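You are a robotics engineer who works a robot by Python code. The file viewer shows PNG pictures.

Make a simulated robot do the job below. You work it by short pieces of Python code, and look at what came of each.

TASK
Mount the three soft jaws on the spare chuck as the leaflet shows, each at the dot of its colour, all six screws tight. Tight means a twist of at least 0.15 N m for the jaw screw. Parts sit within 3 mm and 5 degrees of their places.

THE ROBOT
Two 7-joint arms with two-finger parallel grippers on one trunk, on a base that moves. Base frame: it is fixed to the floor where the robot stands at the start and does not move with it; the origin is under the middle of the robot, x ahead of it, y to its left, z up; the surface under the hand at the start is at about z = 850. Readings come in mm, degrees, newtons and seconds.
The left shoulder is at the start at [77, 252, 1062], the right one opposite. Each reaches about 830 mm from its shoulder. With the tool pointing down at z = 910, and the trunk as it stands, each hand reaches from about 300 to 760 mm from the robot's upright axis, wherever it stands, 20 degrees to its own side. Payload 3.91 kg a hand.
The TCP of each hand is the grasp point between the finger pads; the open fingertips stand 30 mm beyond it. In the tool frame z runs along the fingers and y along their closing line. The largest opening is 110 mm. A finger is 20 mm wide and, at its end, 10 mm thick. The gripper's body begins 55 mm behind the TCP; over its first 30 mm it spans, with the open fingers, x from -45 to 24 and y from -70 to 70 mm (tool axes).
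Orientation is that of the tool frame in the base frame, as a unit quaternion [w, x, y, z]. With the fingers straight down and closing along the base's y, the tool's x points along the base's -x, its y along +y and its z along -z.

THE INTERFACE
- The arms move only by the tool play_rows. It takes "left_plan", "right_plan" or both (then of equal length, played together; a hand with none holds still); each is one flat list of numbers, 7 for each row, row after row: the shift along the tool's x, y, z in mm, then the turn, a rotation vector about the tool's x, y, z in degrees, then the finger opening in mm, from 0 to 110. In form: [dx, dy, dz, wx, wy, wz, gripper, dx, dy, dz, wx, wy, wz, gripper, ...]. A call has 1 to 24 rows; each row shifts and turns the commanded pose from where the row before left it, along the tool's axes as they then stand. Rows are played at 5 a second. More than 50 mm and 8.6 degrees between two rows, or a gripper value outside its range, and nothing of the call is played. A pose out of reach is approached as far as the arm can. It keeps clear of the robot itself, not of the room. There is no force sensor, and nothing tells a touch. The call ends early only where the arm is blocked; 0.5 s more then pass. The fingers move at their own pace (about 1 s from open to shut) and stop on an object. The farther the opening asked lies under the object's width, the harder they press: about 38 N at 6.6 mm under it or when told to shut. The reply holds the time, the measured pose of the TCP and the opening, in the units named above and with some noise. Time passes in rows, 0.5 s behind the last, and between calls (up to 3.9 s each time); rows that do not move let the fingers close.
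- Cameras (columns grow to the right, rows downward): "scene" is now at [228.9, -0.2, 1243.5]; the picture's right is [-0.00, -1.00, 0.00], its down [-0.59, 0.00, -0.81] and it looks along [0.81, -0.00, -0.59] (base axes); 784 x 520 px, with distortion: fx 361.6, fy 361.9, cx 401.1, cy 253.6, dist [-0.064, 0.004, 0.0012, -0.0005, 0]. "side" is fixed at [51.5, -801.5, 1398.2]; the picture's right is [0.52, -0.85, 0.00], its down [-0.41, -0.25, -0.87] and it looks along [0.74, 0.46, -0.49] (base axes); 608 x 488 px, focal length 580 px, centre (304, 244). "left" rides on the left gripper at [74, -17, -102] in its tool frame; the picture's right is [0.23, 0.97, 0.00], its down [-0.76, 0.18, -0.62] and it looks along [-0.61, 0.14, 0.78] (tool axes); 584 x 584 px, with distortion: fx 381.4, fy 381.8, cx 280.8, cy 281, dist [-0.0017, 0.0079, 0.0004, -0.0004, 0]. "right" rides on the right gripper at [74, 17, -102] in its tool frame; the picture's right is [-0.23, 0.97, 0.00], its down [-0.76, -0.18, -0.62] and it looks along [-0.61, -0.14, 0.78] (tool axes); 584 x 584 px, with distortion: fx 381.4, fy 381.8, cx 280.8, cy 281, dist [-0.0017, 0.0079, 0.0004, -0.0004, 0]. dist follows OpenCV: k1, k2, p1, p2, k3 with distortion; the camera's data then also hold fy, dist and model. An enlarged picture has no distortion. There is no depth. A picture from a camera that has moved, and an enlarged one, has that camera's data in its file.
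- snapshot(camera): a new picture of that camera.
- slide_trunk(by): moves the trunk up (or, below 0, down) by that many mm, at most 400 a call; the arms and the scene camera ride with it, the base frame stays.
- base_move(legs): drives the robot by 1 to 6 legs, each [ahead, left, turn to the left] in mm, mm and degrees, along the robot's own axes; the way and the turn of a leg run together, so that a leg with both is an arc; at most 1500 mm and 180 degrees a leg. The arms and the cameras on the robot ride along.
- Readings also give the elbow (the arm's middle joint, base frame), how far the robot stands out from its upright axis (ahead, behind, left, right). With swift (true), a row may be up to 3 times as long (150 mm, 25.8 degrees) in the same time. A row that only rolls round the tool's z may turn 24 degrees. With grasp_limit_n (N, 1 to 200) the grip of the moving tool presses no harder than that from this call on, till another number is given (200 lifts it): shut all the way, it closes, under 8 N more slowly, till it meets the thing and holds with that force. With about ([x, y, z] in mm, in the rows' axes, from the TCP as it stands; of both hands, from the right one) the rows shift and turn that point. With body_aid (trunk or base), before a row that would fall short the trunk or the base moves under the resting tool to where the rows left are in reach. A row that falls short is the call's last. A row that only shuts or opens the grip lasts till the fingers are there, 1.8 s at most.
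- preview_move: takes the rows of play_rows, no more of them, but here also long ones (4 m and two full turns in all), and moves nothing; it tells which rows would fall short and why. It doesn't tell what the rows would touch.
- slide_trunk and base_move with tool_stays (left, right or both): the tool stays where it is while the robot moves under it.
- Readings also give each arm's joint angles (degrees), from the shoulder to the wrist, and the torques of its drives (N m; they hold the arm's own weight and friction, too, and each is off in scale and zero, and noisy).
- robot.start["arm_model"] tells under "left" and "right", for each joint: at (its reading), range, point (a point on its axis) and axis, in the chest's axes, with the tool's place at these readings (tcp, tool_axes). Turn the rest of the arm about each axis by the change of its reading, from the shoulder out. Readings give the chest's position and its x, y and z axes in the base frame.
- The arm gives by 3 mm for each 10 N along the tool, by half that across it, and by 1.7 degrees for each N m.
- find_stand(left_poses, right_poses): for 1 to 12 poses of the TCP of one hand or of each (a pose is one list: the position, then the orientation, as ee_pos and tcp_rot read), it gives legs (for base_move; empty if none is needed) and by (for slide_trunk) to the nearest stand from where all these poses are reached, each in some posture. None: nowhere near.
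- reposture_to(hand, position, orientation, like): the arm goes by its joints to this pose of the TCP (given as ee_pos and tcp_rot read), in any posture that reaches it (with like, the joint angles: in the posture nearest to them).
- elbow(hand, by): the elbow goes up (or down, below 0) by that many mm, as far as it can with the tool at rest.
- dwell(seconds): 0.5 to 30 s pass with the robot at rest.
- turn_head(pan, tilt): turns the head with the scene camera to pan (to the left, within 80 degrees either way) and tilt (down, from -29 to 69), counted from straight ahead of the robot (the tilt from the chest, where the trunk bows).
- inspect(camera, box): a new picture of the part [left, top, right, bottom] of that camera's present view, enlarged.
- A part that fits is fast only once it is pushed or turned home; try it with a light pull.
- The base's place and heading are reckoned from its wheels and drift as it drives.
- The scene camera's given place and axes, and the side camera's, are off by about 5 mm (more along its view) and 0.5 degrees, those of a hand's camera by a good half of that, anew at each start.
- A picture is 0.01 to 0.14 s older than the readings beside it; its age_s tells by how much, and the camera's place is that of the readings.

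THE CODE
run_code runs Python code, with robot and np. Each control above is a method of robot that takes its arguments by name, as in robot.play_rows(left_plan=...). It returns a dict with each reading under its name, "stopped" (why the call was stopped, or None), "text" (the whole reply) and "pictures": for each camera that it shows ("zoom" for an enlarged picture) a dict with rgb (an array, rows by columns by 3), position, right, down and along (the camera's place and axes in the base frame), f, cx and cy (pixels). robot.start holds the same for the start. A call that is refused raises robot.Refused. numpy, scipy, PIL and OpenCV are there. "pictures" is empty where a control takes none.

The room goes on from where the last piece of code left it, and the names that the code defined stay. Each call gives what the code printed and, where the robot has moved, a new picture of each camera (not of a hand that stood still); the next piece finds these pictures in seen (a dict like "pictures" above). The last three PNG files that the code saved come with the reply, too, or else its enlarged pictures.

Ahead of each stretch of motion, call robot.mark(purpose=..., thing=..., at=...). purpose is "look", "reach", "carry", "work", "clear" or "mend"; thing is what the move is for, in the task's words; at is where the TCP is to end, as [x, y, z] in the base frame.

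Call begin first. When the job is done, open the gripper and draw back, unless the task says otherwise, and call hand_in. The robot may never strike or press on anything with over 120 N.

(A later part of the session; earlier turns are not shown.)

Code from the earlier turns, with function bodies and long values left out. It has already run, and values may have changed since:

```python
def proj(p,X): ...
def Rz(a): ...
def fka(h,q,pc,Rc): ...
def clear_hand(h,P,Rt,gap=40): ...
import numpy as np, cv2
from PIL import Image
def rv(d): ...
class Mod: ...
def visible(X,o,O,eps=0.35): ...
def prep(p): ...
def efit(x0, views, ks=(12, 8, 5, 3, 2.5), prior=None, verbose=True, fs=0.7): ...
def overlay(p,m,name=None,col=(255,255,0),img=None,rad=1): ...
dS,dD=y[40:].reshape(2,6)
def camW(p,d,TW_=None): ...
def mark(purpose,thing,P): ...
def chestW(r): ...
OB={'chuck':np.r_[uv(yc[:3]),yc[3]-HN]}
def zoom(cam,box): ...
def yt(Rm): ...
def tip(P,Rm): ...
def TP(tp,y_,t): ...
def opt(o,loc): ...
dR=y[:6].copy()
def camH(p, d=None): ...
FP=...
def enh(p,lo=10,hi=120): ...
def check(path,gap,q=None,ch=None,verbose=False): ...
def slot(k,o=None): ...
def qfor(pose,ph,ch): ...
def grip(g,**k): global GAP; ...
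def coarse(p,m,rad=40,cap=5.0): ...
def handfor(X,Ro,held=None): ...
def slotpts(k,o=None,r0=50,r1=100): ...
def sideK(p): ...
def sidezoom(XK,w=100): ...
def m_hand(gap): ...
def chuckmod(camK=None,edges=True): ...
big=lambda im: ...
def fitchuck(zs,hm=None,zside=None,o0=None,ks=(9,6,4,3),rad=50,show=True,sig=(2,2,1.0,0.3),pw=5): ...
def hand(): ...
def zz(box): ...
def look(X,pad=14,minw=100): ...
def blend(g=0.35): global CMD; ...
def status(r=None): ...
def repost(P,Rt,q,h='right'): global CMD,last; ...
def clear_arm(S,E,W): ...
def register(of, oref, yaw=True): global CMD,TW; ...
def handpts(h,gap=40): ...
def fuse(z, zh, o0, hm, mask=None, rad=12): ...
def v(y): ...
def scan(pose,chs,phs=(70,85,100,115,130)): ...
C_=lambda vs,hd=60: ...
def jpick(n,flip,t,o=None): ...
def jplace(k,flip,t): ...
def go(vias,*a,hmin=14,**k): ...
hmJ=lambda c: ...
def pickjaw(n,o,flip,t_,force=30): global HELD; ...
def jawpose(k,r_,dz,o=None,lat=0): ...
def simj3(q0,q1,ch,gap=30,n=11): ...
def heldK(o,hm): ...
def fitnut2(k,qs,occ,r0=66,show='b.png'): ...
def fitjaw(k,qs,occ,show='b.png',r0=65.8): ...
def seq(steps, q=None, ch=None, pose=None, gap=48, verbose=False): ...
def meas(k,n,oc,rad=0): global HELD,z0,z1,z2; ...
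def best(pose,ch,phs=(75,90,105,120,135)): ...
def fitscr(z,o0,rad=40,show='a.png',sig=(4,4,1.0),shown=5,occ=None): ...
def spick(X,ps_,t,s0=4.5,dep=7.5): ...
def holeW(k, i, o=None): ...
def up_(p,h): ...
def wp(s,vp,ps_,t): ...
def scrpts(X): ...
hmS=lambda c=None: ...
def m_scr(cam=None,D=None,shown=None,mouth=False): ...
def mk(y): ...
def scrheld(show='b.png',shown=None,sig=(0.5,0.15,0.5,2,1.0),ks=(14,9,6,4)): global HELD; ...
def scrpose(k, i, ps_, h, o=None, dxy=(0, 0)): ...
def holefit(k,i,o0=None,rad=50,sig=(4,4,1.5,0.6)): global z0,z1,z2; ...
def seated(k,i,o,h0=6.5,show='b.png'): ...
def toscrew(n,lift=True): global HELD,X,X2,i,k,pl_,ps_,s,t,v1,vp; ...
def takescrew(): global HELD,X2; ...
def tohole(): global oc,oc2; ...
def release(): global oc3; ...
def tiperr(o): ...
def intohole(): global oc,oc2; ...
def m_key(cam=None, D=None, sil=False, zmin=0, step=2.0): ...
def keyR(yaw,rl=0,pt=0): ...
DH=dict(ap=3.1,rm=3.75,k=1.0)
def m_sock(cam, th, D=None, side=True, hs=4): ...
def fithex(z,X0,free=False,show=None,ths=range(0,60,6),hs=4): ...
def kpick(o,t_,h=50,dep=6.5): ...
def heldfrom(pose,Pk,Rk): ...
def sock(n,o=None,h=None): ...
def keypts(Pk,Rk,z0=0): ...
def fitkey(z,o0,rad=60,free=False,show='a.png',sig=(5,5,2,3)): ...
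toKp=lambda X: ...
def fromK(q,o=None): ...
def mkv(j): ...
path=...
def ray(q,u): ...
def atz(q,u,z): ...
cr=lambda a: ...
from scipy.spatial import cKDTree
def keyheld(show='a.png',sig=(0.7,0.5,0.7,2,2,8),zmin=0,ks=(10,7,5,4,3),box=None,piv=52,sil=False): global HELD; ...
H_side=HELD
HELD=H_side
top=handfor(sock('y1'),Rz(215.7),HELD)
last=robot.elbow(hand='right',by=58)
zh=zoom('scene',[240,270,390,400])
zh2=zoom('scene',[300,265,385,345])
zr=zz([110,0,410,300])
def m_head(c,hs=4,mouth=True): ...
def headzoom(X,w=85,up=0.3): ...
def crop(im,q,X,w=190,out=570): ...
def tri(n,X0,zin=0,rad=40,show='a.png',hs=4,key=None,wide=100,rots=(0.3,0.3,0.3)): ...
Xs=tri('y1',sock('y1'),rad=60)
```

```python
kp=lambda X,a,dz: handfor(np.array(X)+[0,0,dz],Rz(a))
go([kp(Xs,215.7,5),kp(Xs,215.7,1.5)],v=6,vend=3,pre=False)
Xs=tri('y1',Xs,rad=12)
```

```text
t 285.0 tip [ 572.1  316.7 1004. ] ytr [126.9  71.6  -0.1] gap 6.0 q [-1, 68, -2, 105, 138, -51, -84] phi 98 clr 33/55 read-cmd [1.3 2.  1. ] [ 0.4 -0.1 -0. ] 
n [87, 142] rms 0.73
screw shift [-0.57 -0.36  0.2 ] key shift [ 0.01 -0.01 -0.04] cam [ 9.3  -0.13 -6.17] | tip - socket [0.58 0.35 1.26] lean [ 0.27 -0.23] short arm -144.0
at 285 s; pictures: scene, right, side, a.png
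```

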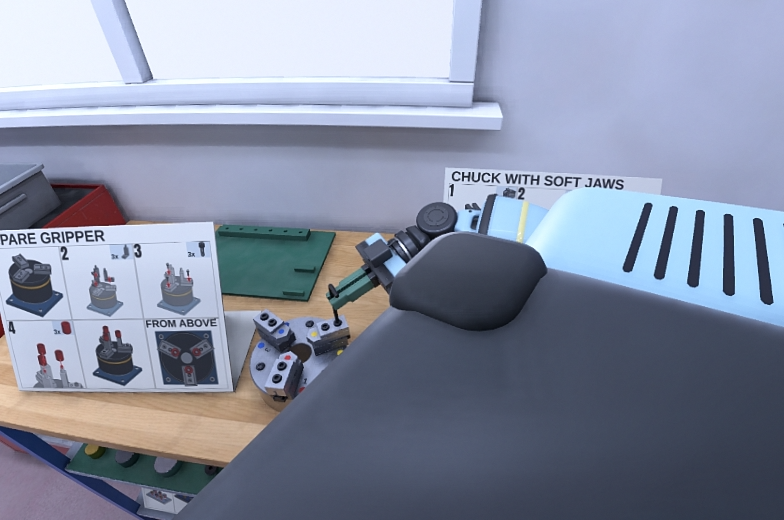

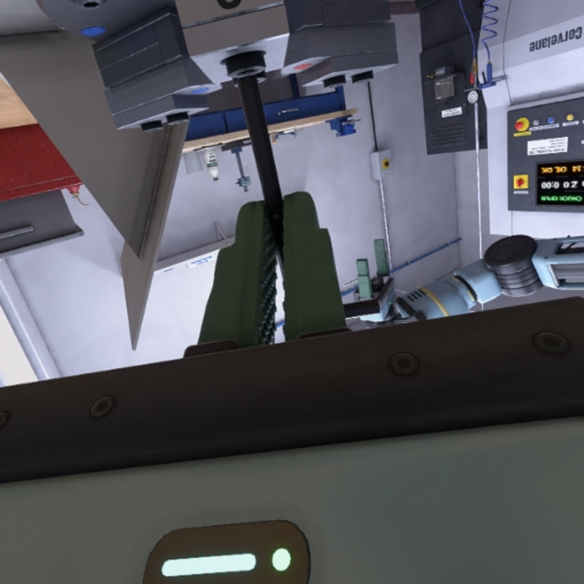

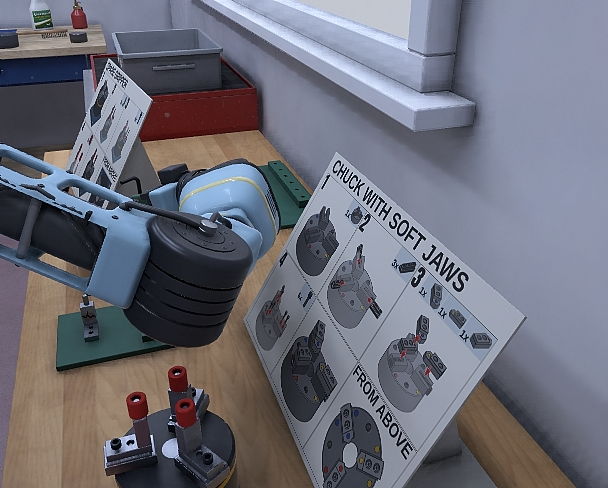

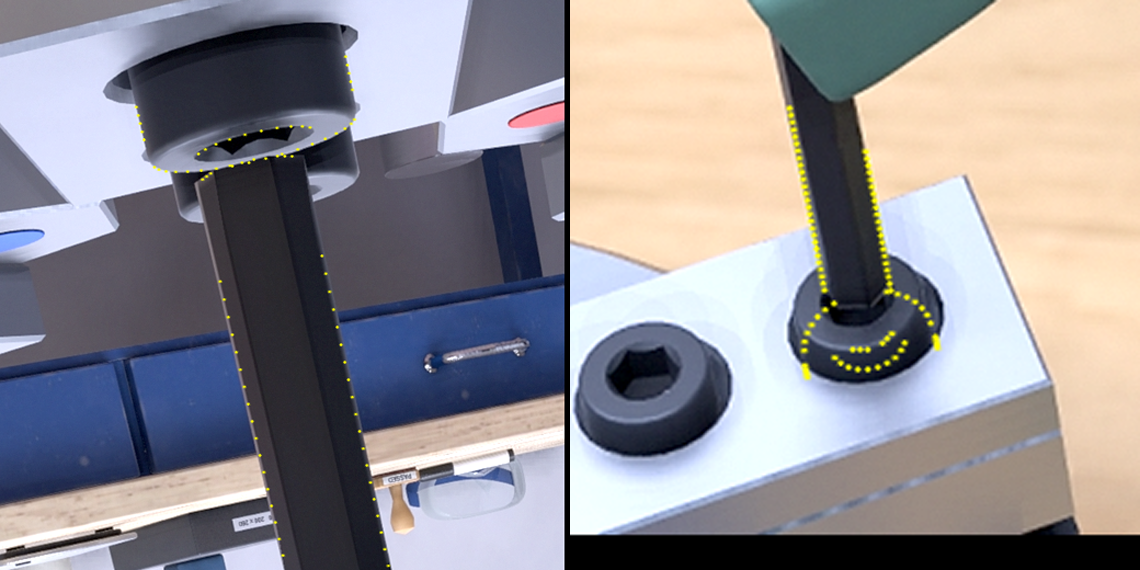

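```python
def tri(n,X0,zin=0,rad=40,show='a.png',hs=4,key=None,wide=100,rots=(0.3,0.3,0.3),hrad=45):
    P,Rm=hand();Pk,Rk=key or (P+Rm@HELD[0],Rm@HELD[1]);X0=np.array(X0,float)
    zr=look(np.array([X0+[0,0,-6],X0+[7,7,0],X0-[7,7,0],Pk+Rk[:,2]*22]),pad=12);zh=headzoom(X0,wide,0.15)
    q1=camW(zr,dR,zr['TW']);q2=camW(zh,dS);occ=Mod().add(m_hand(last['right_finger_gap']),P,Rm,edges=False);qs=[q1,q2]
    mk_=[m_key((q['position']-Pk)@Rk,zmin=zin,sil=True,step=1.2) for q in qs];mh=[m_head(q['position']-X0,hs) for q in qs]
    def parts(j,y):
        q=dict(qs[j]);q['position']=q['position']+(y[6:9] if j else 0);return q,(mh[j],X0+y[:3]),(mk_[j],Pk+y[3:6],rv(y[9:12])@Rk)
    def mkv(j,which=(0,1)):
        def v(y):
            q,h_,k_=parts(j,y);return q,Mod().add(*h_,edges=0 in which).add(*k_,edges=1 in which).add(occ,edges=False)
        return v
    y0=np.zeros(12)
    if rad:
        if key: y0[3:6]=coarse(*mkv(0,(1,))(y0),rad)[0]
        y0[:3]=coarse(*mkv(0,(0,))(y0),rad)[0]
    # head camera: anchored on the jaws
    off=X0+y0[:3]-sock(n);m=Mod().add(chuckmod(),OB['chuck'][:3]+off,Rz(OB['chuck'][3])).add(occ,edges=False);y0[6:9]=-coarse(q2,m,hrad)[0]
    y,sd=efit(y0,[mkv(0),mkv(1)],ks=(12,9,6,4,3),prior=lambda y:2*(y-np.r_[np.zeros(6),y0[6:9],0,0,0])/np.r_[4,4,3,([2,2,2] if key else [0.2,0.2,0.2]),2,2,2,rots])
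    X=X0+y[:3];Pk2=Pk+y[3:6];Rk2=rv(y[9:12])@Rk;print('screw shift',y[:3],'key shift',y[3:6],'cam',y[6:9],'| tip - socket',Pk2-X,'lean',np.degrees(Rk2[:2,2]),'short arm %.1f'%np.degrees(np.arctan2(Rk2[1,0],Rk2[0,0])))
    if show: Image.fromarray(np.hstack([crop(overlay(*mkv(j)(y),img=enh(qs[j],3,170),rad=0.7),mkv(j)(y)[0],X+[0,0,8],(260,130)[j]) for j in (0,1)])).save(show)
    tri.last=(X,Pk2,Rk2);return X-y[3:6]
Xs=tri('y1',Xs,rad=8);Xs=tri('y1',Xs,rad=0)
```

```text
n [87, 163] rms 0.60
screw shift [-0.1   0.19 -0.07] key shift [ 0.07 -0.01 -0.07] cam [-0.15 -4.26 -0.66] | tip - socket [0.75 0.15 1.27] lean [-0.16 -0.11] short arm -144.3
n [87, 162] rms 0.60
screw shift [ 0.08 -0.03 -0.06] key shift [ 0.07 -0.   -0.07] cam [-0.18 -4.29 -0.71] | tip - socket [0.74 0.17 1.26] lean [-0.18 -0.11] short arm -144.3
at 285 s; pictures: a.png
```

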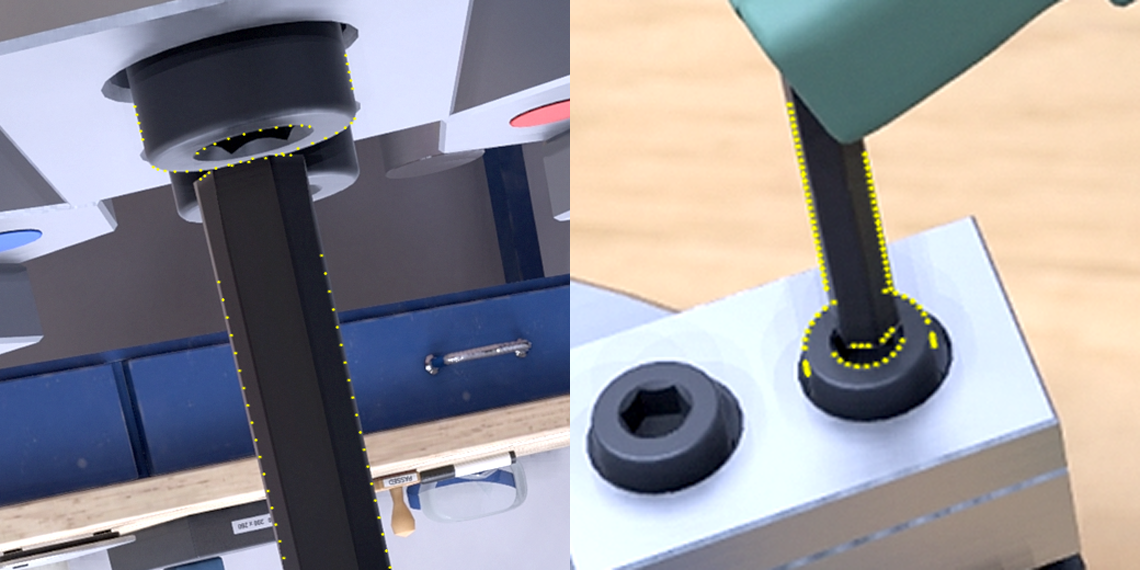

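```python
go([kp(Xs,215.7,0.8),kp(Xs,215.7,-5)],v=2.5,vend=2,pre=False)
X1=tri('y1',Xs,zin=6,rad=12);print('socket seems moved by',X1-Xs);H_=HELD;keyheld(box=[160,40,440,320],sil=True,zmin=7,sig=(0.5,0.3,0.5,2,2,4),show=None);HELD=H_
```

```text
t 285.9 tip [571.4 316.6 997.8] ytr [126.9  71.6  -0.1] gap 6.0 q [-1, 68, -2, 105, 137, -51, -85] phi 99 clr 29/52 read-cmd [0.2 0.4 0.4] [ 0.2 -0.3  0. ] 
n [65, 146] rms 0.61
screw shift [ 0.09 -0.12 -0.14] key shift [ 0.08 -0.01 -0.04] cam [-0.05 -4.32 -0.62] | tip - socket [-0.01  0.11 -4.9 ] lean [-0.14 -0.11] short arm -144.3
socket seems moved by [ 0.01 -0.11 -0.1 ]
n [56] rms 0.34
key shift [ 0.04 -0.08 -0.05  0.14 -0.02 -0.6 ] tip in hand [49.53  0.05 40.21] axis [-0.95, -0.003, -0.313] gap 6.0
at 286 s; pictures: scene, right, side, a.png
```

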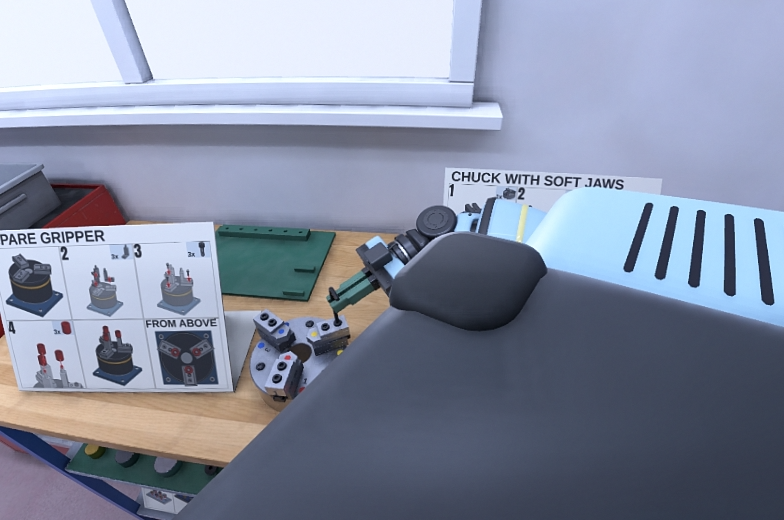

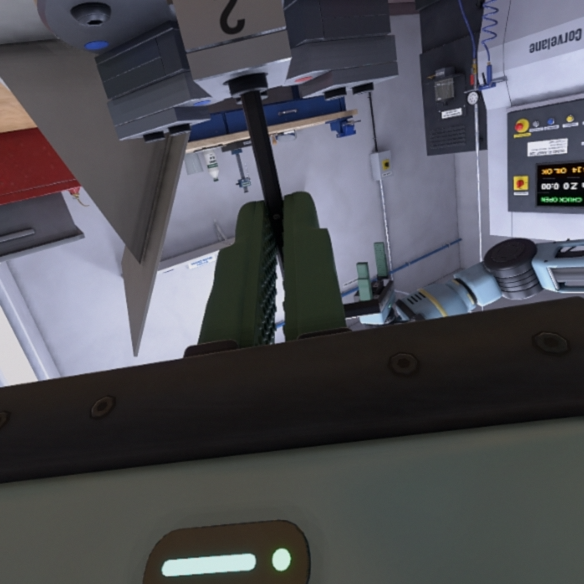

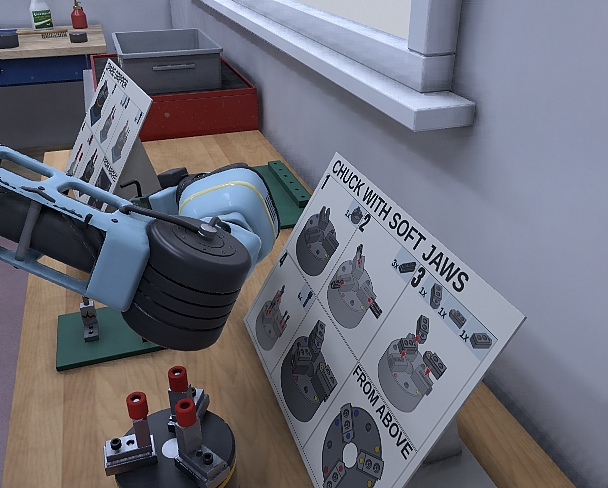

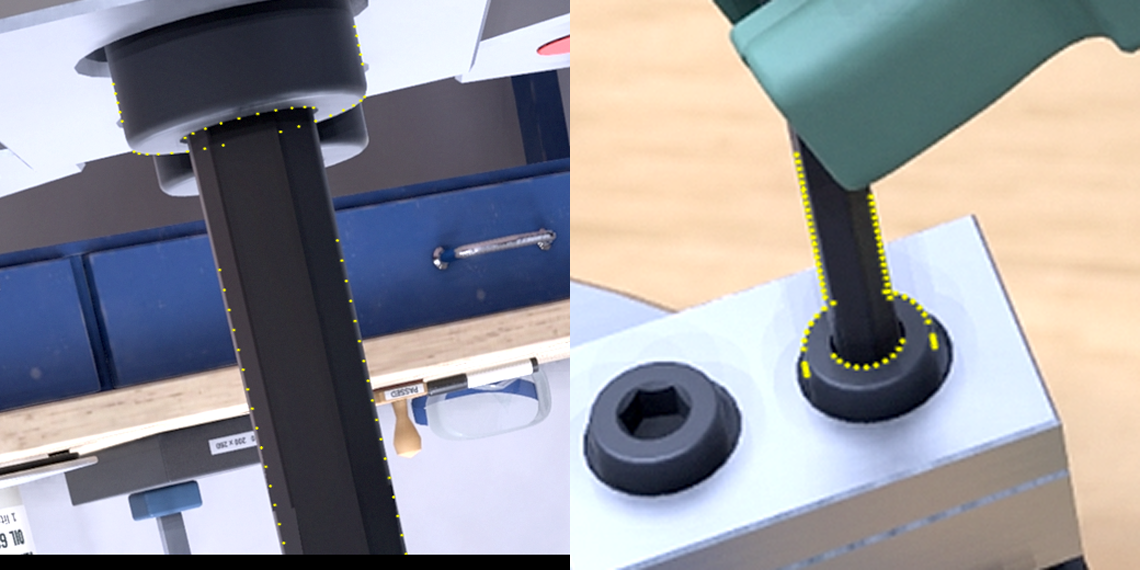

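```python
go([kp(Xs,215.7,-6.3)],v=1.5,vend=1.5,pre=False)
X1=tri('y1',Xs,zin=7,rad=12,show=None);print('socket seems moved by',X1-Xs);H_=HELD;keyheld(box=[160,40,440,320],sil=True,zmin=7,sig=(0.5,0.3,0.5,2,2,4),show=None);HELD=H_
```

```text
t 286.2 tip [571.4 316.6 996.5] ytr [126.9  71.6  -0.1] gap 6.0 q [-1, 67, -3, 105, 137, -51, -85] phi 99 clr 28/52 read-cmd [0.2 0.4 1.6] [ 0.3 -0.2  0. ] 
n [46, 147] rms 0.65
screw shift [ 0.05 -0.06 -0.18] key shift [-0.01 -0.03  0.05] cam [ 0.4  -4.02 -1.32] | tip - socket [-0.06  0.03 -6.07] lean [0.22 0.04] short arm -144.3
socket seems moved by [ 0.06 -0.03 -0.23]
n [56] rms 0.35
key shift [ 0.05 -0.08 -0.05  0.14 -0.01 -0.61] tip in hand [49.53  0.04 40.21] axis [-0.95, -0.003, -0.313] gap 6.0
at 286 s; pictures: scene, side, 918_zoom.png, 920_zoom.png, 921_zoom.png
```

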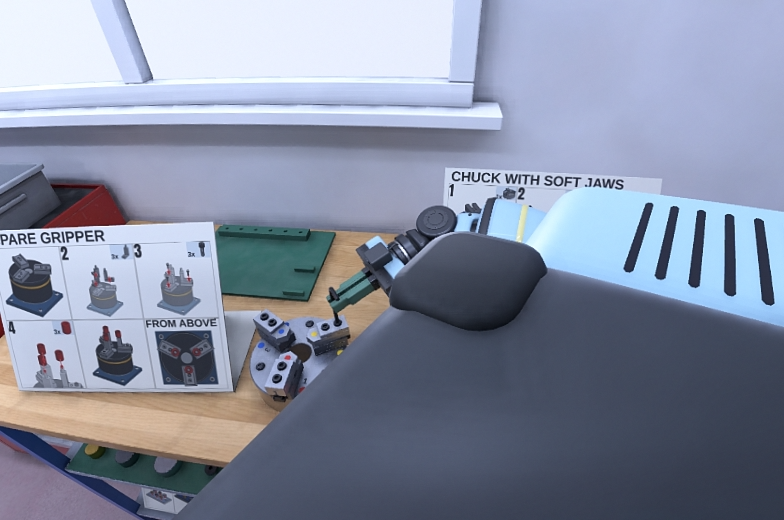

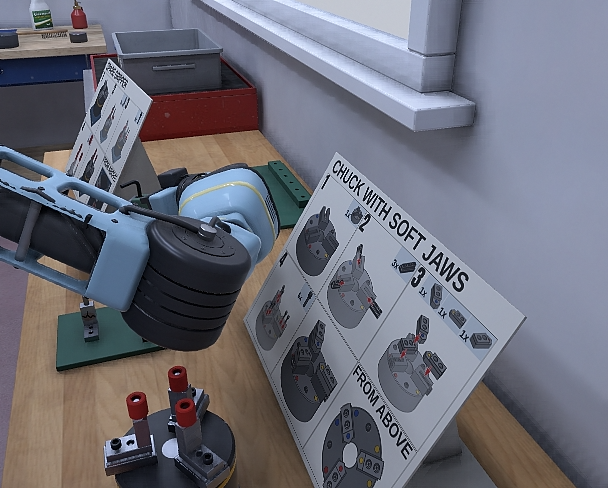

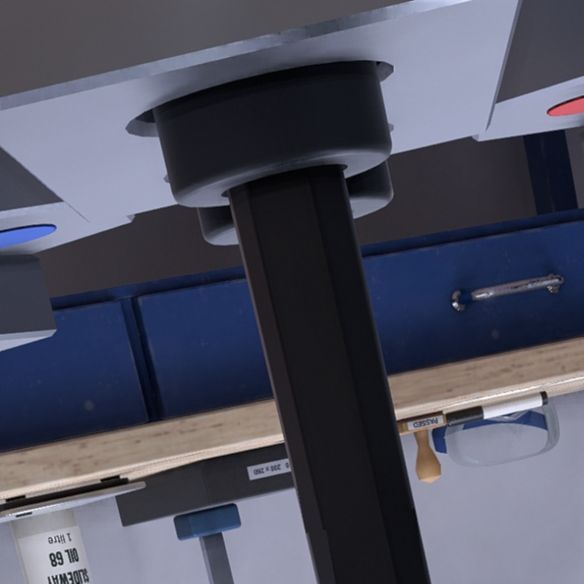

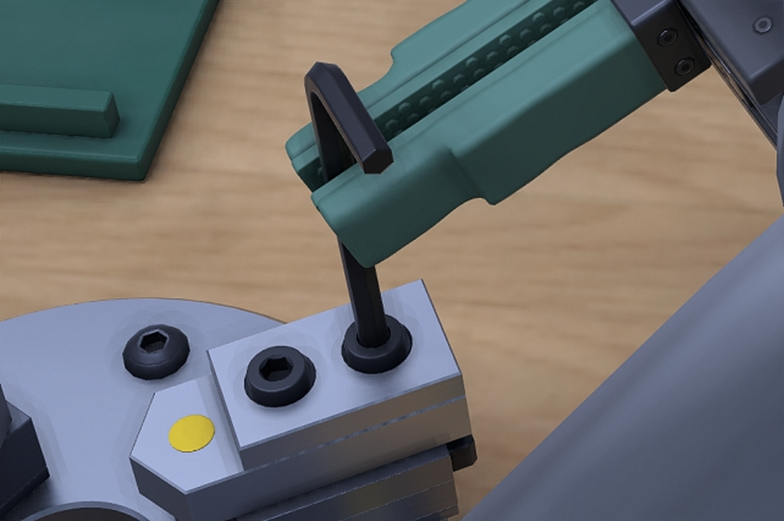

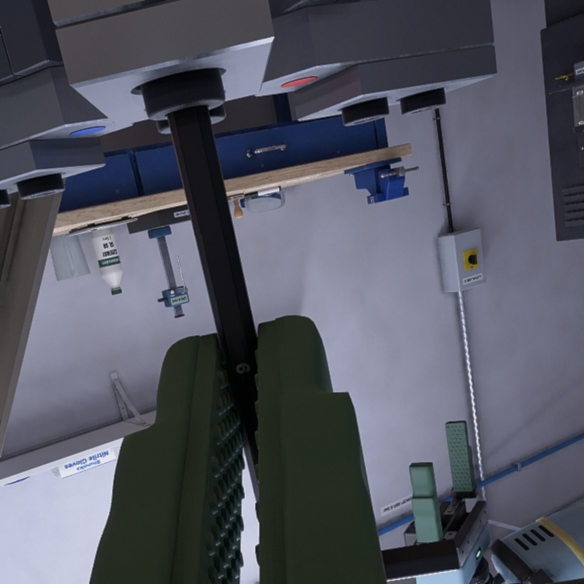

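```python
X1=tri('y1',Xs-[0,0,1.2],zin=7,rad=0);print('socket seems moved by',X1-Xs);print(last['right_joint torques'])
```

```text
n [64, 145] rms 0.61
screw shift [ 0.1  -0.15 -0.23] key shift [ 0.08 -0.01 -0.04] cam [-0.54 -4.52 -1.19] | tip - socket [-0.01  0.14 -4.91] lean [-0.11 -0.15] short arm -144.3
socket seems moved by [ 0.01 -0.14 -1.39]
[9.3, 13.95, 5.2, 2.68, 0.21, -0.01, -0.14]
at 286 s; pictures: a.png
```

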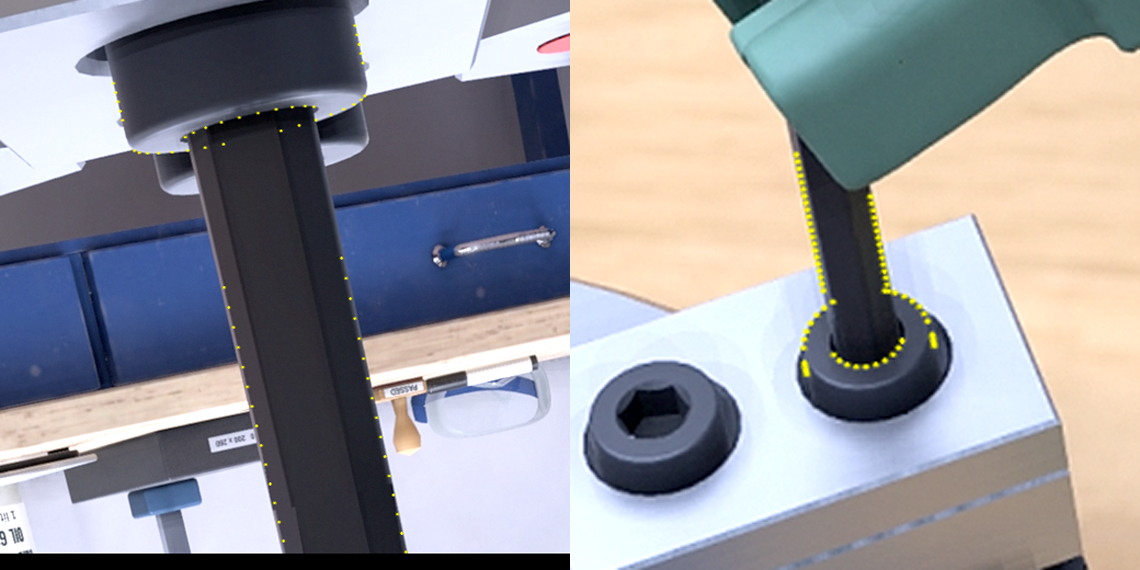

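```python
mark('clear','hex key',hand()[0]-50*hand()[1][:,2])
go([kp(Xs,215.7,-5.1)],v=2,vend=2,pre=False,quiet=True);grip(15)
Xs=Xs-[0,0.1,0.15]
KS_=(Xs-[0,0,4.9],Rz(215.7))
def standfit(X0,K0,show='a.png',sig=(3,3,6),box=None,wide=110,ks=(14,10,7,5,3),search=True,useh=True):
    # the key standing in the socket at X0 (3D, hand's frame of reference); fits its lean and turn in both cameras
    P,Rm=hand();Pk,Rk=K0;pts=np.vstack([keypts(Pk,Rk),X0+[0,0,-6]]);zr=look(pts,pad=20) if box is None else zz(box);zh=headzoom(X0,wide+40,0.3)
    q1=camW(zr,dR,zr['TW']);q2=camW(zh,dS);occ=Mod().add(m_hand(last['right_finger_gap']),P,Rm,edges=False)
    m=Mod().add(chuckmod(),OB['chuck'][:3]+X0-sock(standfit.n),Rz(OB['chuck'][3])).add(occ,edges=False)
    def vh(y): q=dict(q2);q['position']=q2['position']+y;return q,m
    t0=-coarse(q2,m,40)[0];t,_=efit(t0,[vh],ks=(6,4,3),prior=lambda y:(y-t0)/0.5,verbose=False);qs=[q1,vh(t)[0]]
    mk_=[m_key((q['position']-Pk)@Rk,zmin=6,sil=True) for q in qs];c0=Pk+2.5*Rk[:,2]
    def ps(y): Rp=Rk@rv(y[:3]);return c0+y[3:6]-2.5*Rp[:,2],Rp
    vs=[(lambda y,j=j:(qs[j],Mod().add(mk_[j],*ps(y)).add(occ,edges=False))) for j in ((0,1) if useh else (0,))];y0=np.zeros(6)
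    if search:
        G=[]
        for q in qs: im=cv2.GaussianBlur(prep(q),(0,0),2.0);G.append(np.sqrt(np.sqrt((cv2.Sobel(im,cv2.CV_32F,1,0)**2+cv2.Sobel(im,cv2.CV_32F,0,1)**2).mean(2))))
        Xk=[m_.pts()[0] for m_ in mk_];vis=[visible(Xk[j]@Rk.T+Pk,qs[j]['position'],occ.O) for j in (0,1)];bs=-1
        for a in np.arange(-search*8,search*8+.1,0.5):
            for b in np.arange(-search*8,search*8+.1,0.5):
                Pp,Rp=ps(np.r_[a,b,0,0,0,0]);sc=0
                for j in range(len(vs)):
                    u=proj(qs[j],Xk[j][vis[j]]@Rp.T+Pp).astype(int);H,W=G[j].shape;sc+=G[j][u[:,1].clip(0,H-1),u[:,0].clip(0,W-1)].mean()
                if sc>bs: bs=sc;y0=np.r_[a,b,0,0,0,0]
    y,sd=efit(y0,vs,ks=ks,prior=lambda y:3*(y-y0)/np.r_[sig,0.4,0.4,0.2]);K=ps(y);print('standing key: turn',y[:3],'foot',y[3:],'lean',np.degrees(K[1][:2,2]),'short arm %.1f'%np.degrees(np.arctan2(K[1][1,0],K[1][0,0])))
    if show: Image.fromarray(np.hstack([np.pad(overlay(*v(y),img=enh(qs[j],3,170),rad=0.7),((0,584-qs[j]['rgb'].shape[0]),(0,0),(0,0))) for j,v in enumerate(vs)])).save(show)
    return K
standfit.n='y1';K1=standfit(Xs,KS_)
```

```text
gap 14.9
n [79, 81] rms 0.53
standing key: turn [-0.6   1.04 -1.47] foot [ 0.17  0.03 -0.  ] lean [-0.51 -1.09] short arm -145.8
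at 287 s; pictures: scene, right, side, a.png
```

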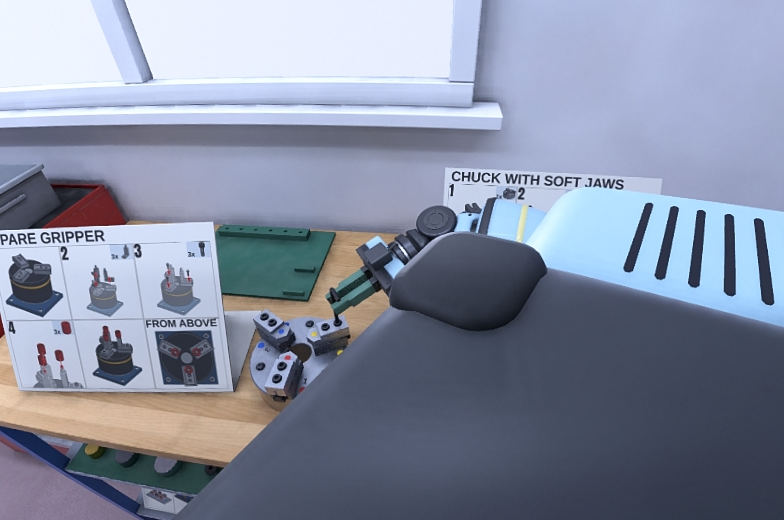

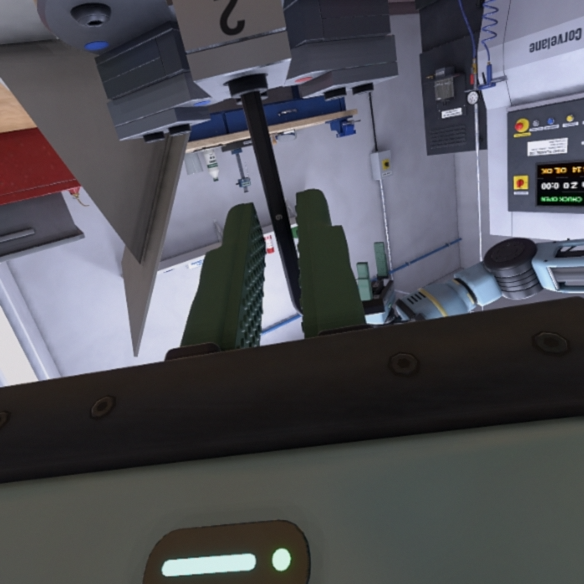

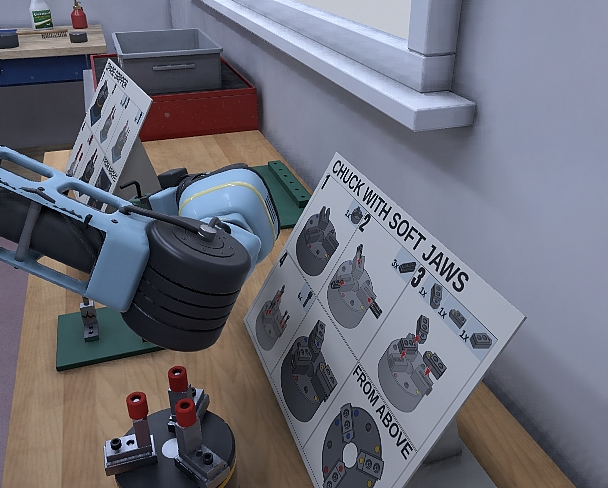

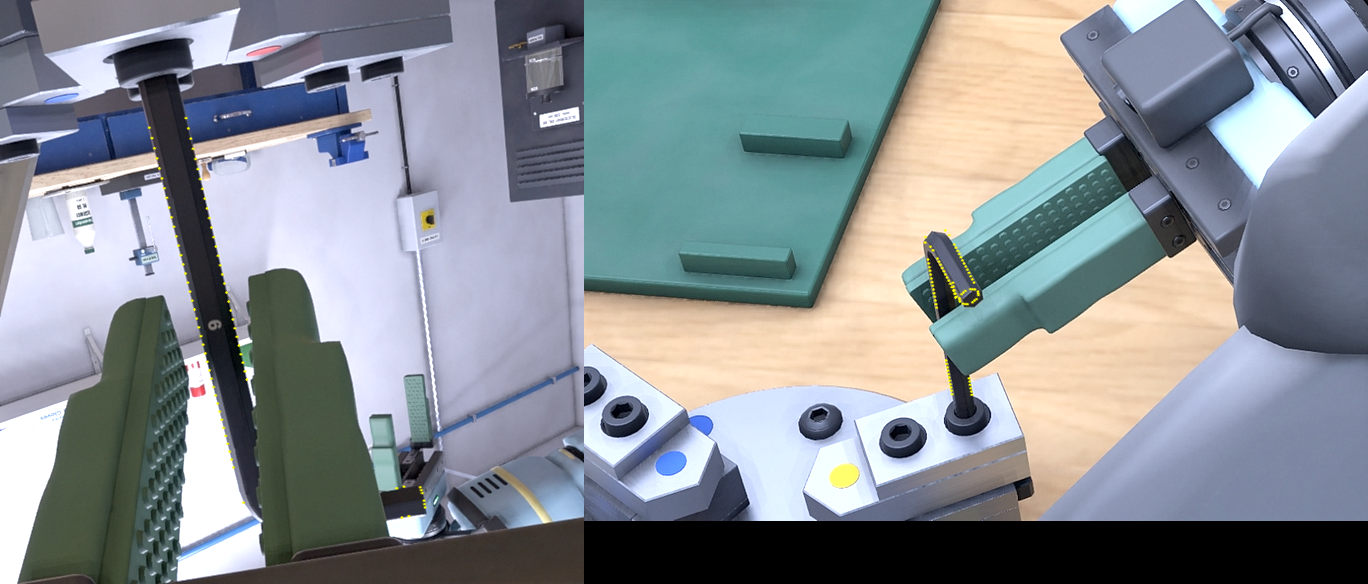

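```python
ZT=103.
HT=(np.array([0,0,ZT]),np.array([[-1.,0,0],[0,1,0],[0,0,-1]]))    # key in the top grip: short arm away from the camera
gt=handfor(K1[0],K1[1],HT);print(tip(*gt),yt(gt[1]))
P,Rm=hand();back=(P-32*Rm[:,2]+[0,0,2],Rm)
vias=[back,TP(tip(*back)+[6,-8,45],150,50),TP(K1[0]+[14,-16,128],185,22),(gt[0]-gt[1][:,2]*42,gt[1])]
path=go(vias,gap=24,v=35,dry='v')
KP=m_key(np.array([100,100,100.])).pts()[0];KP=np.vstack([KP,[[0,0,z_] for z_ in range(0,92,3)],[[x_,0,91] for x_ in range(0,33,3)]])@K1[1].T+K1[0]
def fingerpts(gap): return np.array([[x_,s_*(gap/2+y_),z_] for x_ in (-10.5,0,10.5) for s_ in (1,-1) for y_ in (0,11) for z_ in np.arange(-55,31,5)])
FP=np.vstack([fingerpts(22),handpts('right',24)]);kt=cKDTree(KP);print([round(kt.query(FP@Rm.T+P)[0].min()) for P,Rm in path])
```

```text
[ 574.4   310.56 1020.52] (np.float64(-145.76504010526008), np.float64(-1.0361373915788246), np.float64(-0.6164014983991979))
[ 579.  306. 1002.] [ -5  69   2 104 139 -53 -86] phi 97 [ 25.  37.  47. 947. 126.  -0.]
[ 591.  291. 1014.] [ -9  71   7 104 141 -56 -86] phi 95 [ 23.  43.  43. 963. 133.  -0.]
[ 593.  288. 1027.] [ -2  76   2 102 139 -61 -85] phi 93 [ 25.  49.  49. 990. 145.  -0.]
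[ 595.  285. 1039.] [ 12  78  -7 101 135 -68 -82] phi 95 [  29.   60.   57. 1017.  157.   -0.]
[ 595.  284. 1050.] [ 25  75 -14 100 128 -78 -77] phi 101 [  36.   73.   69. 1043.  167.   -0.]
[ 596.  284. 1057.] [ 35  72 -19  99 122 -87 -75] phi 106 [  28.   80.   79. 1064.  174.   -0.]
[ 595.  285. 1062.] [ 42  69 -22  98 117 -94 -75] phi 111 [  21.   83.   90. 1082.  179.   -0.]
[ 594.  287. 1067.] [  48   66  -25   98  112 -100  -77] phi 114 [  15.   90.  106. 1100.  184.   -0.]
[ 593.  290. 1071.] [  54   63  -27   98  108 -105  -78] phi 117 [  10.  100.  126. 1118.  189.   -0.]
[ 591.  293. 1074.] [  58   61  -30   99  104 -110  -81] phi 118 [   5.  112.  149. 1134.  192.   -0.]
[ 590.  295. 1075.] [  62   58  -33  100  100 -115  -83] phi 119 [   0.  122.  157. 1140.  194.   -0.]
[ 588.  298. 1075.] [  64   57  -34  102   96 -116  -87] phi 119 [  -1.  127.  157. 1142.  194.   -0.]
[ 585.  301. 1074.] [  65   57  -36  106   92 -116  -92] phi 119 [  -1.  130.  155. 1143.  193.   -0.]
[ 582.  304. 1071.] [  65   57  -37  109   88 -116  -96] phi 118 [  -1.  131.  156. 1142.  191.   -0.]
[ 578.  306. 1068.] [  65   56  -38  113   85 -116 -100] phi 117 [  -1.  132.  159. 1140.  189.   -0.]
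[ 575.  309. 1064.] [  65   56  -39  115   82 -115 -103] phi 116 [  -0.  131.  162. 1138.  186.   -0.]
[ 574.  310. 1063.] [  65   56  -40  117   80 -115 -104] phi 116 [   0.  131.  164. 1137.  185.   -0.]
plan: rows 17 margin -1 arm 36 hand 43 lowest 947 tip 126 err -0.0 q end [65, 56, -40, 117, 80, -115, -104] phi 116
too close
Traceback (most recent call last):
  File "code177", line 6, in <module>
    path=go(vias,gap=24,v=35,dry='v')
  File "code91", line 10, in go
    if ok is False: raise RuntimeError('stopped')
                    ^^^^^^^^^^^^^^^^^^^^^^^^^^^^^
RuntimeError: stopped
at 287 s; pictures: none, as the robot has not moved
```

```python
KP=np.vstack([[[0,0,z_] for z_ in range(0,92,3)],[[x_,0,91] for x_ in range(0,33,3)]])@K1[1].T+K1[0]
def fingerpts(gap): return np.array([[x_,s_*(gap/2+y_),z_] for x_ in (-10.5,0,10.5) for s_ in (1,-1) for y_ in (0,11) for z_ in np.arange(-55,31,5)])
FP=np.vstack([fingerpts(22),handpts('right',24)]);kt=cKDTree(KP);ch=chestW(last)
P,Rm=hand();back=(P-30*Rm[:,2]+[0,0,2],Rm);pre=(gt[0]-gt[1][:,2]*45,gt[1])
for b2 in (TP(tip(*back)+[4,-5,50],135,55),TP(tip(*back)+[4,-5,75],140,48)):
    path=go([back,b2],gap=24,v=35,dry=True);qb=check.q;print([round(kt.query(FP@R_.T+P_)[0].min()-3.3) for P_,R_ in path])
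    q1=qfor(pre,93,ch);print(q1.round())
    for a in np.linspace(0,1,11):
        S,E,W,Pp,Rp,*_=fka('right',qb+(q1-qb)*a,*ch);print('  ',tip(Pp,Rp).round(),np.round(yt(Rp)),'arm',round(clear_arm(S,E,W)),'hand',np.round(clear_hand('right',Pp,Rp,24)),'key',round(kt.query(FP@Rp.T+Pp)[0].min()-3.3))
```

```text
plan: rows 5 margin 22 arm 37 hand 46 lowest 947 tip 125 err -0.0 q end [-5, 90, 4, 107, 141, -57, -79] phi 83
[7, 8, 19, 21, 28, 33]
[ 102.   66.  -85.  117.   92.  -94. -103.]
   [ 592.  289. 1059.] [135.  55.  -0.] arm 91 hand [  80. 1049.] key 33
   [ 583.  281. 1052.] [141.  53.  -3.] arm 96 hand [  81. 1045.] key 26
   [ 571.  278. 1044.] [148.  51.  -7.] arm 104 hand [  87. 1042.] key 15
   [ 560.  278. 1038.] [155.  47.  -9.] arm 109 hand [  96. 1042.] key 5
   [ 549.  280. 1032.] [163.  43. -12.] arm 113 hand [ 106. 1047.] key -1
   [ 541.  284. 1029.] [172.  38. -14.] arm 113 hand [ 123. 1056.] key -2
   [ 537.  289. 1028.] [-178.   32.  -15.] arm 120 hand [ 148. 1071.] key -2
   [ 538.  295. 1030.] [-169.   24.  -14.] arm 133 hand [ 172. 1081.] key 7
   [ 544.  300. 1036.] [-160.   16.  -11.] arm 149 hand [ 167. 1095.] key 0
   [ 556.  306. 1048.] [-152.    7.   -7.] arm 158 hand [ 165. 1115.] key 6
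   [ 574.  310. 1066.] [-146.   -1.   -1.] arm 171 hand [ 165. 1140.] key 26
plan: rows 6 margin 23 arm 37 hand 46 lowest 947 tip 125 err -0.0 q end [26, 80, -12, 106, 125, -74, -65] phi 100
[7, 8, 19, 21, 31, 41, 48]
[ 102.   66.  -85.  117.   92.  -94. -103.]
   [ 592.  289. 1084.] [140.  48.   0.] arm 111 hand [ 100. 1093.] key 48
   [ 582.  291. 1075.] [146.  45.  -3.] arm 110 hand [ 109. 1089.] key 35
   [ 572.  294. 1067.] [153.  42.  -6.] arm 109 hand [ 119. 1089.] key 24
   [ 564.  297. 1061.] [161.  38.  -9.] arm 112 hand [ 128. 1091.] key 15
   [ 557.  300. 1056.] [168.  33. -11.] arm 117 hand [ 142. 1097.] key 11
   [ 552.  303. 1052.] [176.  28. -12.] arm 126 hand [ 160. 1102.] key 7
   [ 551.  305. 1050.] [-175.   22.  -12.] arm 136 hand [ 166. 1104.] key 4
   [ 552.  308. 1051.] [-167.   16.  -11.] arm 149 hand [ 162. 1109.] key 5
   [ 556.  309. 1053.] [-159.   10.   -9.] arm 155 hand [ 161. 1117.] key 8
   [ 563.  310. 1058.] [-152.    4.   -5.] arm 161 hand [ 163. 1127.] key 15
   [ 574.  310. 1066.] [-146.   -1.   -1.] arm 171 hand [ 165. 1140.] key 26
at 287 s; pictures: none, as the robot has not moved
```

```python
pre=(gt[0]-gt[1][:,2]*52,gt[1])
for b2 in (TP((592,292,1090),165,32),TP((590,296,1088),175,25)):
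    m1=TP(tip(*back)+[4,-5,45],138,54)
    path=go([back,m1,b2],gap=24,v=35,dry=True);qb=check.q;print([round(kt.query(FP@R_.T+P_)[0].min()-3.3) for P_,R_ in path])
    q1=qfor(pre,93,ch);print(q1.round());o_=[]
    for a in np.linspace(0,1,11):
        S,E,W,Pp,Rp,*_=fka('right',qb+(q1-qb)*a,*ch);o_.append((round(clear_arm(S,E,W)),round(tip(Pp,Rp)[2]),round(kt.query(FP@Rp.T+Pp)[0].min()-3.3)))
    print(o_)
```

```text
plan: rows 10 margin 8 arm 36 hand 46 lowest 947 tip 125 err -0.0 q end [56, 64, -27, 100, 108, -106, -70] phi 118
[7, 7, 19, 20, 27, 33, 39, 44, 49, 51, 52]
[ 103.   66.  -86.  116.   93.  -95. -103.]
[(107, 1090, 52), (118, 1089, 48), (128, 1087, 45), (138, 1086, 42), (144, 1084, 40), (147, 1082, 38), (151, 1080, 37), (156, 1078, 35), (161, 1076, 34), (167, 1074, 33), (173, 1073, 32)]
plan: rows 12 margin 2 arm 36 hand 45 lowest 946 tip 125 err -0.0 q end [62, 60, -31, 100, 102, -113, -75] phi 119
[7, 7, 19, 20, 26, 31, 35, 40, 44, 47, 49, 49, 49]
[ 103.   66.  -86.  116.   93.  -95. -103.]
[(121, 1088, 49), (131, 1089, 48), (138, 1089, 47), (141, 1088, 46), (145, 1087, 44), (149, 1086, 43), (153, 1084, 41), (157, 1081, 39), (162, 1079, 37), (168, 1076, 34), (173, 1073, 32)]
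at 287 s; pictures: none, as the robot has not moved
```

```python
b2=TP((592,292,1090),158,37)
go([back,m1,b2],gap=24,v=35)
mark('reach','hex key',gt[0])
q1=qfor(pre,93,chestW(last));q0=np.array(last['right_joint angles']);ch=chestW(last)
cl=min(kt.query(FP@x[4].T+x[3])[0].min() for x in (fka('right',q0+(q1-q0)*a,*ch) for a in np.linspace(0,1,15)));print(cl);assert cl>25
repost(*pre,q1)
z0=zz([0,0,480,480]);z1=look(np.vstack([slotpts('y',r0=22,r1=95),opt(slot('y'),(92,0,22))]))
oc=fitchuck([z0,z1],None,sig=(4,4,1.5,0.6),rad=40);print(sock('y1',oc))
```

```text
plan: rows 9 margin 15 arm 36 hand 46 lowest 947 tip 125 err -0.0 q end [51, 67, -24, 100, 112, -100, -67] phi 115
t 289.5 tip [ 592.6  292.8 1090.9] ytr [158.  37.   0.] gap 23.9 q [52, 66, -24, 100, 112, -100, -66] phi 116 clr 98/123 read-cmd [1.  1.6 1.7] [-0. -0.  0.] 
34.45783050560839
t 292.1 tip [ 575.3  311.1 1072.9] ytr [-145.7   -1.    -0.6] gap 23.9 q [101, 66, -83, 116, 93, -96, -103] phi 94 clr 169/165 read-cmd [0.5 0.4 0.4] [-0.1  0.   0.1] 
n [1047, 362] rms 0.62
chuck [537.31 382.86 928.48 180.52   0.06  -0.14] shift [-0.19  2.36 -0.02 -0.04  0.06 -0.14] sd [0.02 0.01 0.06 0.01 0.02 0.02]
[576.72 316.88 955.68]
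at 292 s; pictures: scene, right, side, a.png
```

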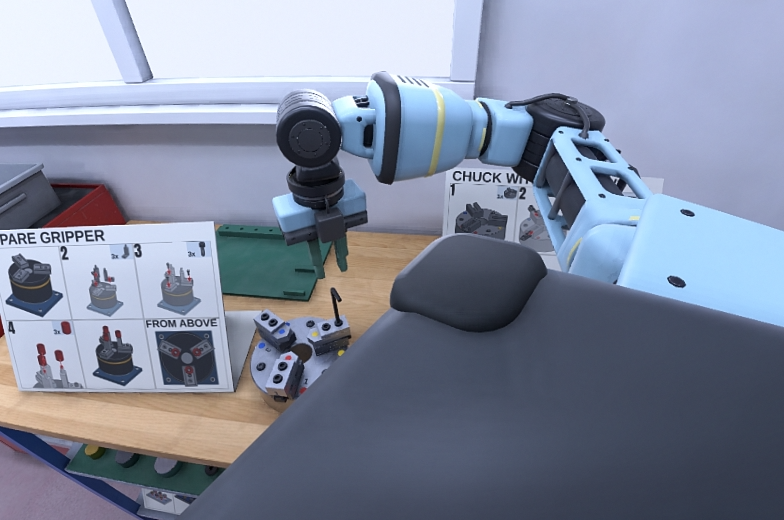

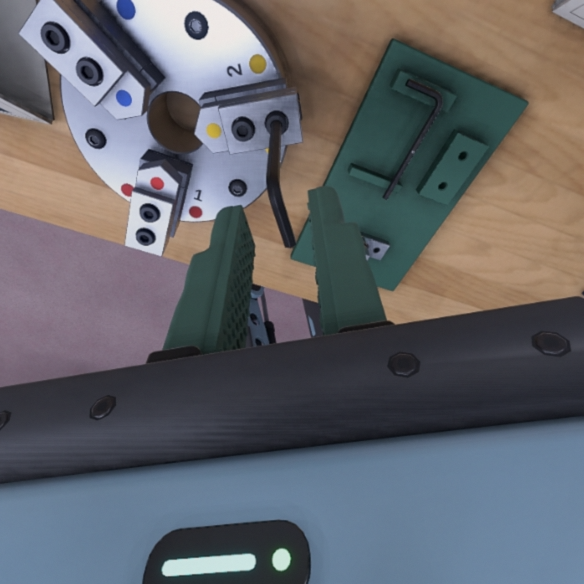

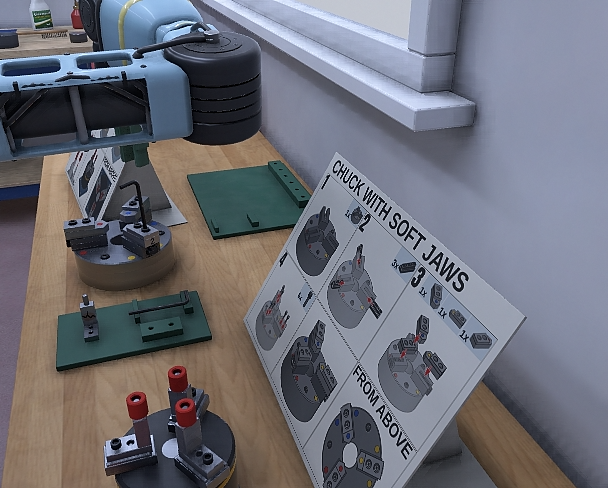

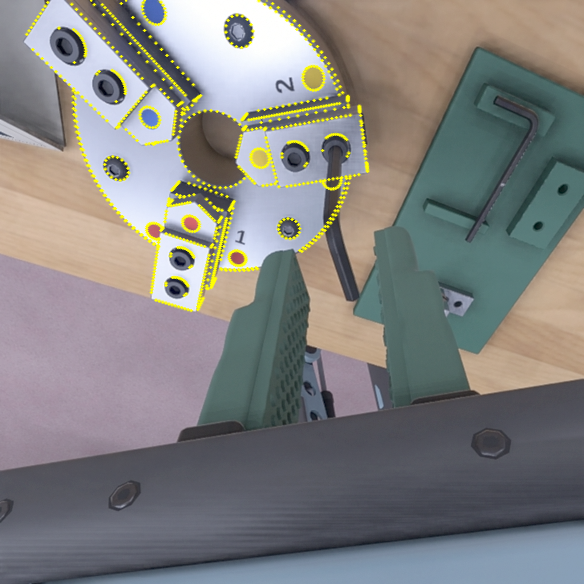

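```python
register(oc,OB['chuck'],yaw=False);oc=np.r_[OB['chuck'][:2],oc[2],oc[3]]
def anchor(q,o,occ,rad=40,ks=(6,4,3),mask=None):
    # shift a far camera so that the chuck lies at o
    m=Mod().add(chuckmod((q['position']-o[:3])@Rz(o[3])),o[:3],Rz(o[3])).add(occ,edges=False)
    def vh(y): q_=dict(q);q_['position']=q['position']+y;return q_,m
    if mask: vh.mask=mask
    t0=-coarse(q,m,rad)[0] if rad else np.zeros(3);t,_=efit(t0,[vh],ks=ks,prior=lambda y:(y-t0)/0.3,verbose=False);return vh(t)[0],t
def handocc(): return Mod().add(m_hand(last['right_finger_gap']),*hand(),edges=False)
def cams(X,o,wide=125,side=True,up=0.25):
    occ=handocc();zh=headzoom(X,wide,up);qh,t=anchor(camW(zh,dS),o,occ);out=[qh]
    if side:
        zs=sidezoom((np.array(X)+[0,0,25]-o[:3])@Rz(o[3]),125);qs,t2=anchor(fromK(sideK(zs),o),o,occ,rad=0);out.append(qs);print('anchors',t,t2)
    return out
def fitK(qs,K0,occ,zmin=6,sig=(0.5,0.5,0.3,3,3,6),piv=2.5,ks=(14,10,7,5,3),show='a.png'):
    Pk,Rk=K0;mk_=[m_key((q['position']-Pk)@Rk,zmin=zmin,sil=True) for q in qs];c0=Pk+piv*Rk[:,2]
    def ps(y): Rp=Rk@rv(y[3:]);return c0+y[:3]-piv*Rp[:,2],Rp
    vs=[(lambda y,j=j:(qs[j],Mod().add(mk_[j],*ps(y)).add(occ,edges=False))) for j in range(len(qs))]
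    y,sd=efit(np.zeros(6),vs,ks=ks,prior=lambda y:3*y/np.array(sig));K=ps(y);print('key moved',y,'tip',K[0],'lean',np.degrees(K[1][:2,2]),'short arm %.1f'%np.degrees(np.arctan2(K[1][1,0],K[1][0,0])))
    if show: Image.fromarray(np.hstack([crop(overlay(*v(y),img=enh(q,3,170),rad=0.7),q,K[0]+K[1]@[8,0,48],int(62*q['f']/np.linalg.norm(q['position']-Pk)),620) for q,v in zip(qs,vs)])).save(show)
    return K
X=sock('y1',oc);K0=(X+[-0.6,-0.1,-4.9],K1[1]);zr=look(np.vstack([keypts(*K0),X+[8,8,0],X-[8,8,0]]),pad=14)
qs=[camW(zr,dR,zr['TW'])]+cams(X,oc);K2=fitK(qs,K0,handocc())
```

```text
TW [-9.63 19.38  1.89]
anchors [1.7  0.57 1.73] [ 0.19  0.22 -0.27]
n [116, 124, 130] rms 0.56
key moved [ 0.29 -0.23 -0.17  0.76  0.67  2.66] tip [576.64 314.18 950.61] lean [-1.5  -0.86] short arm -143.1
at 292 s; pictures: a.png
```

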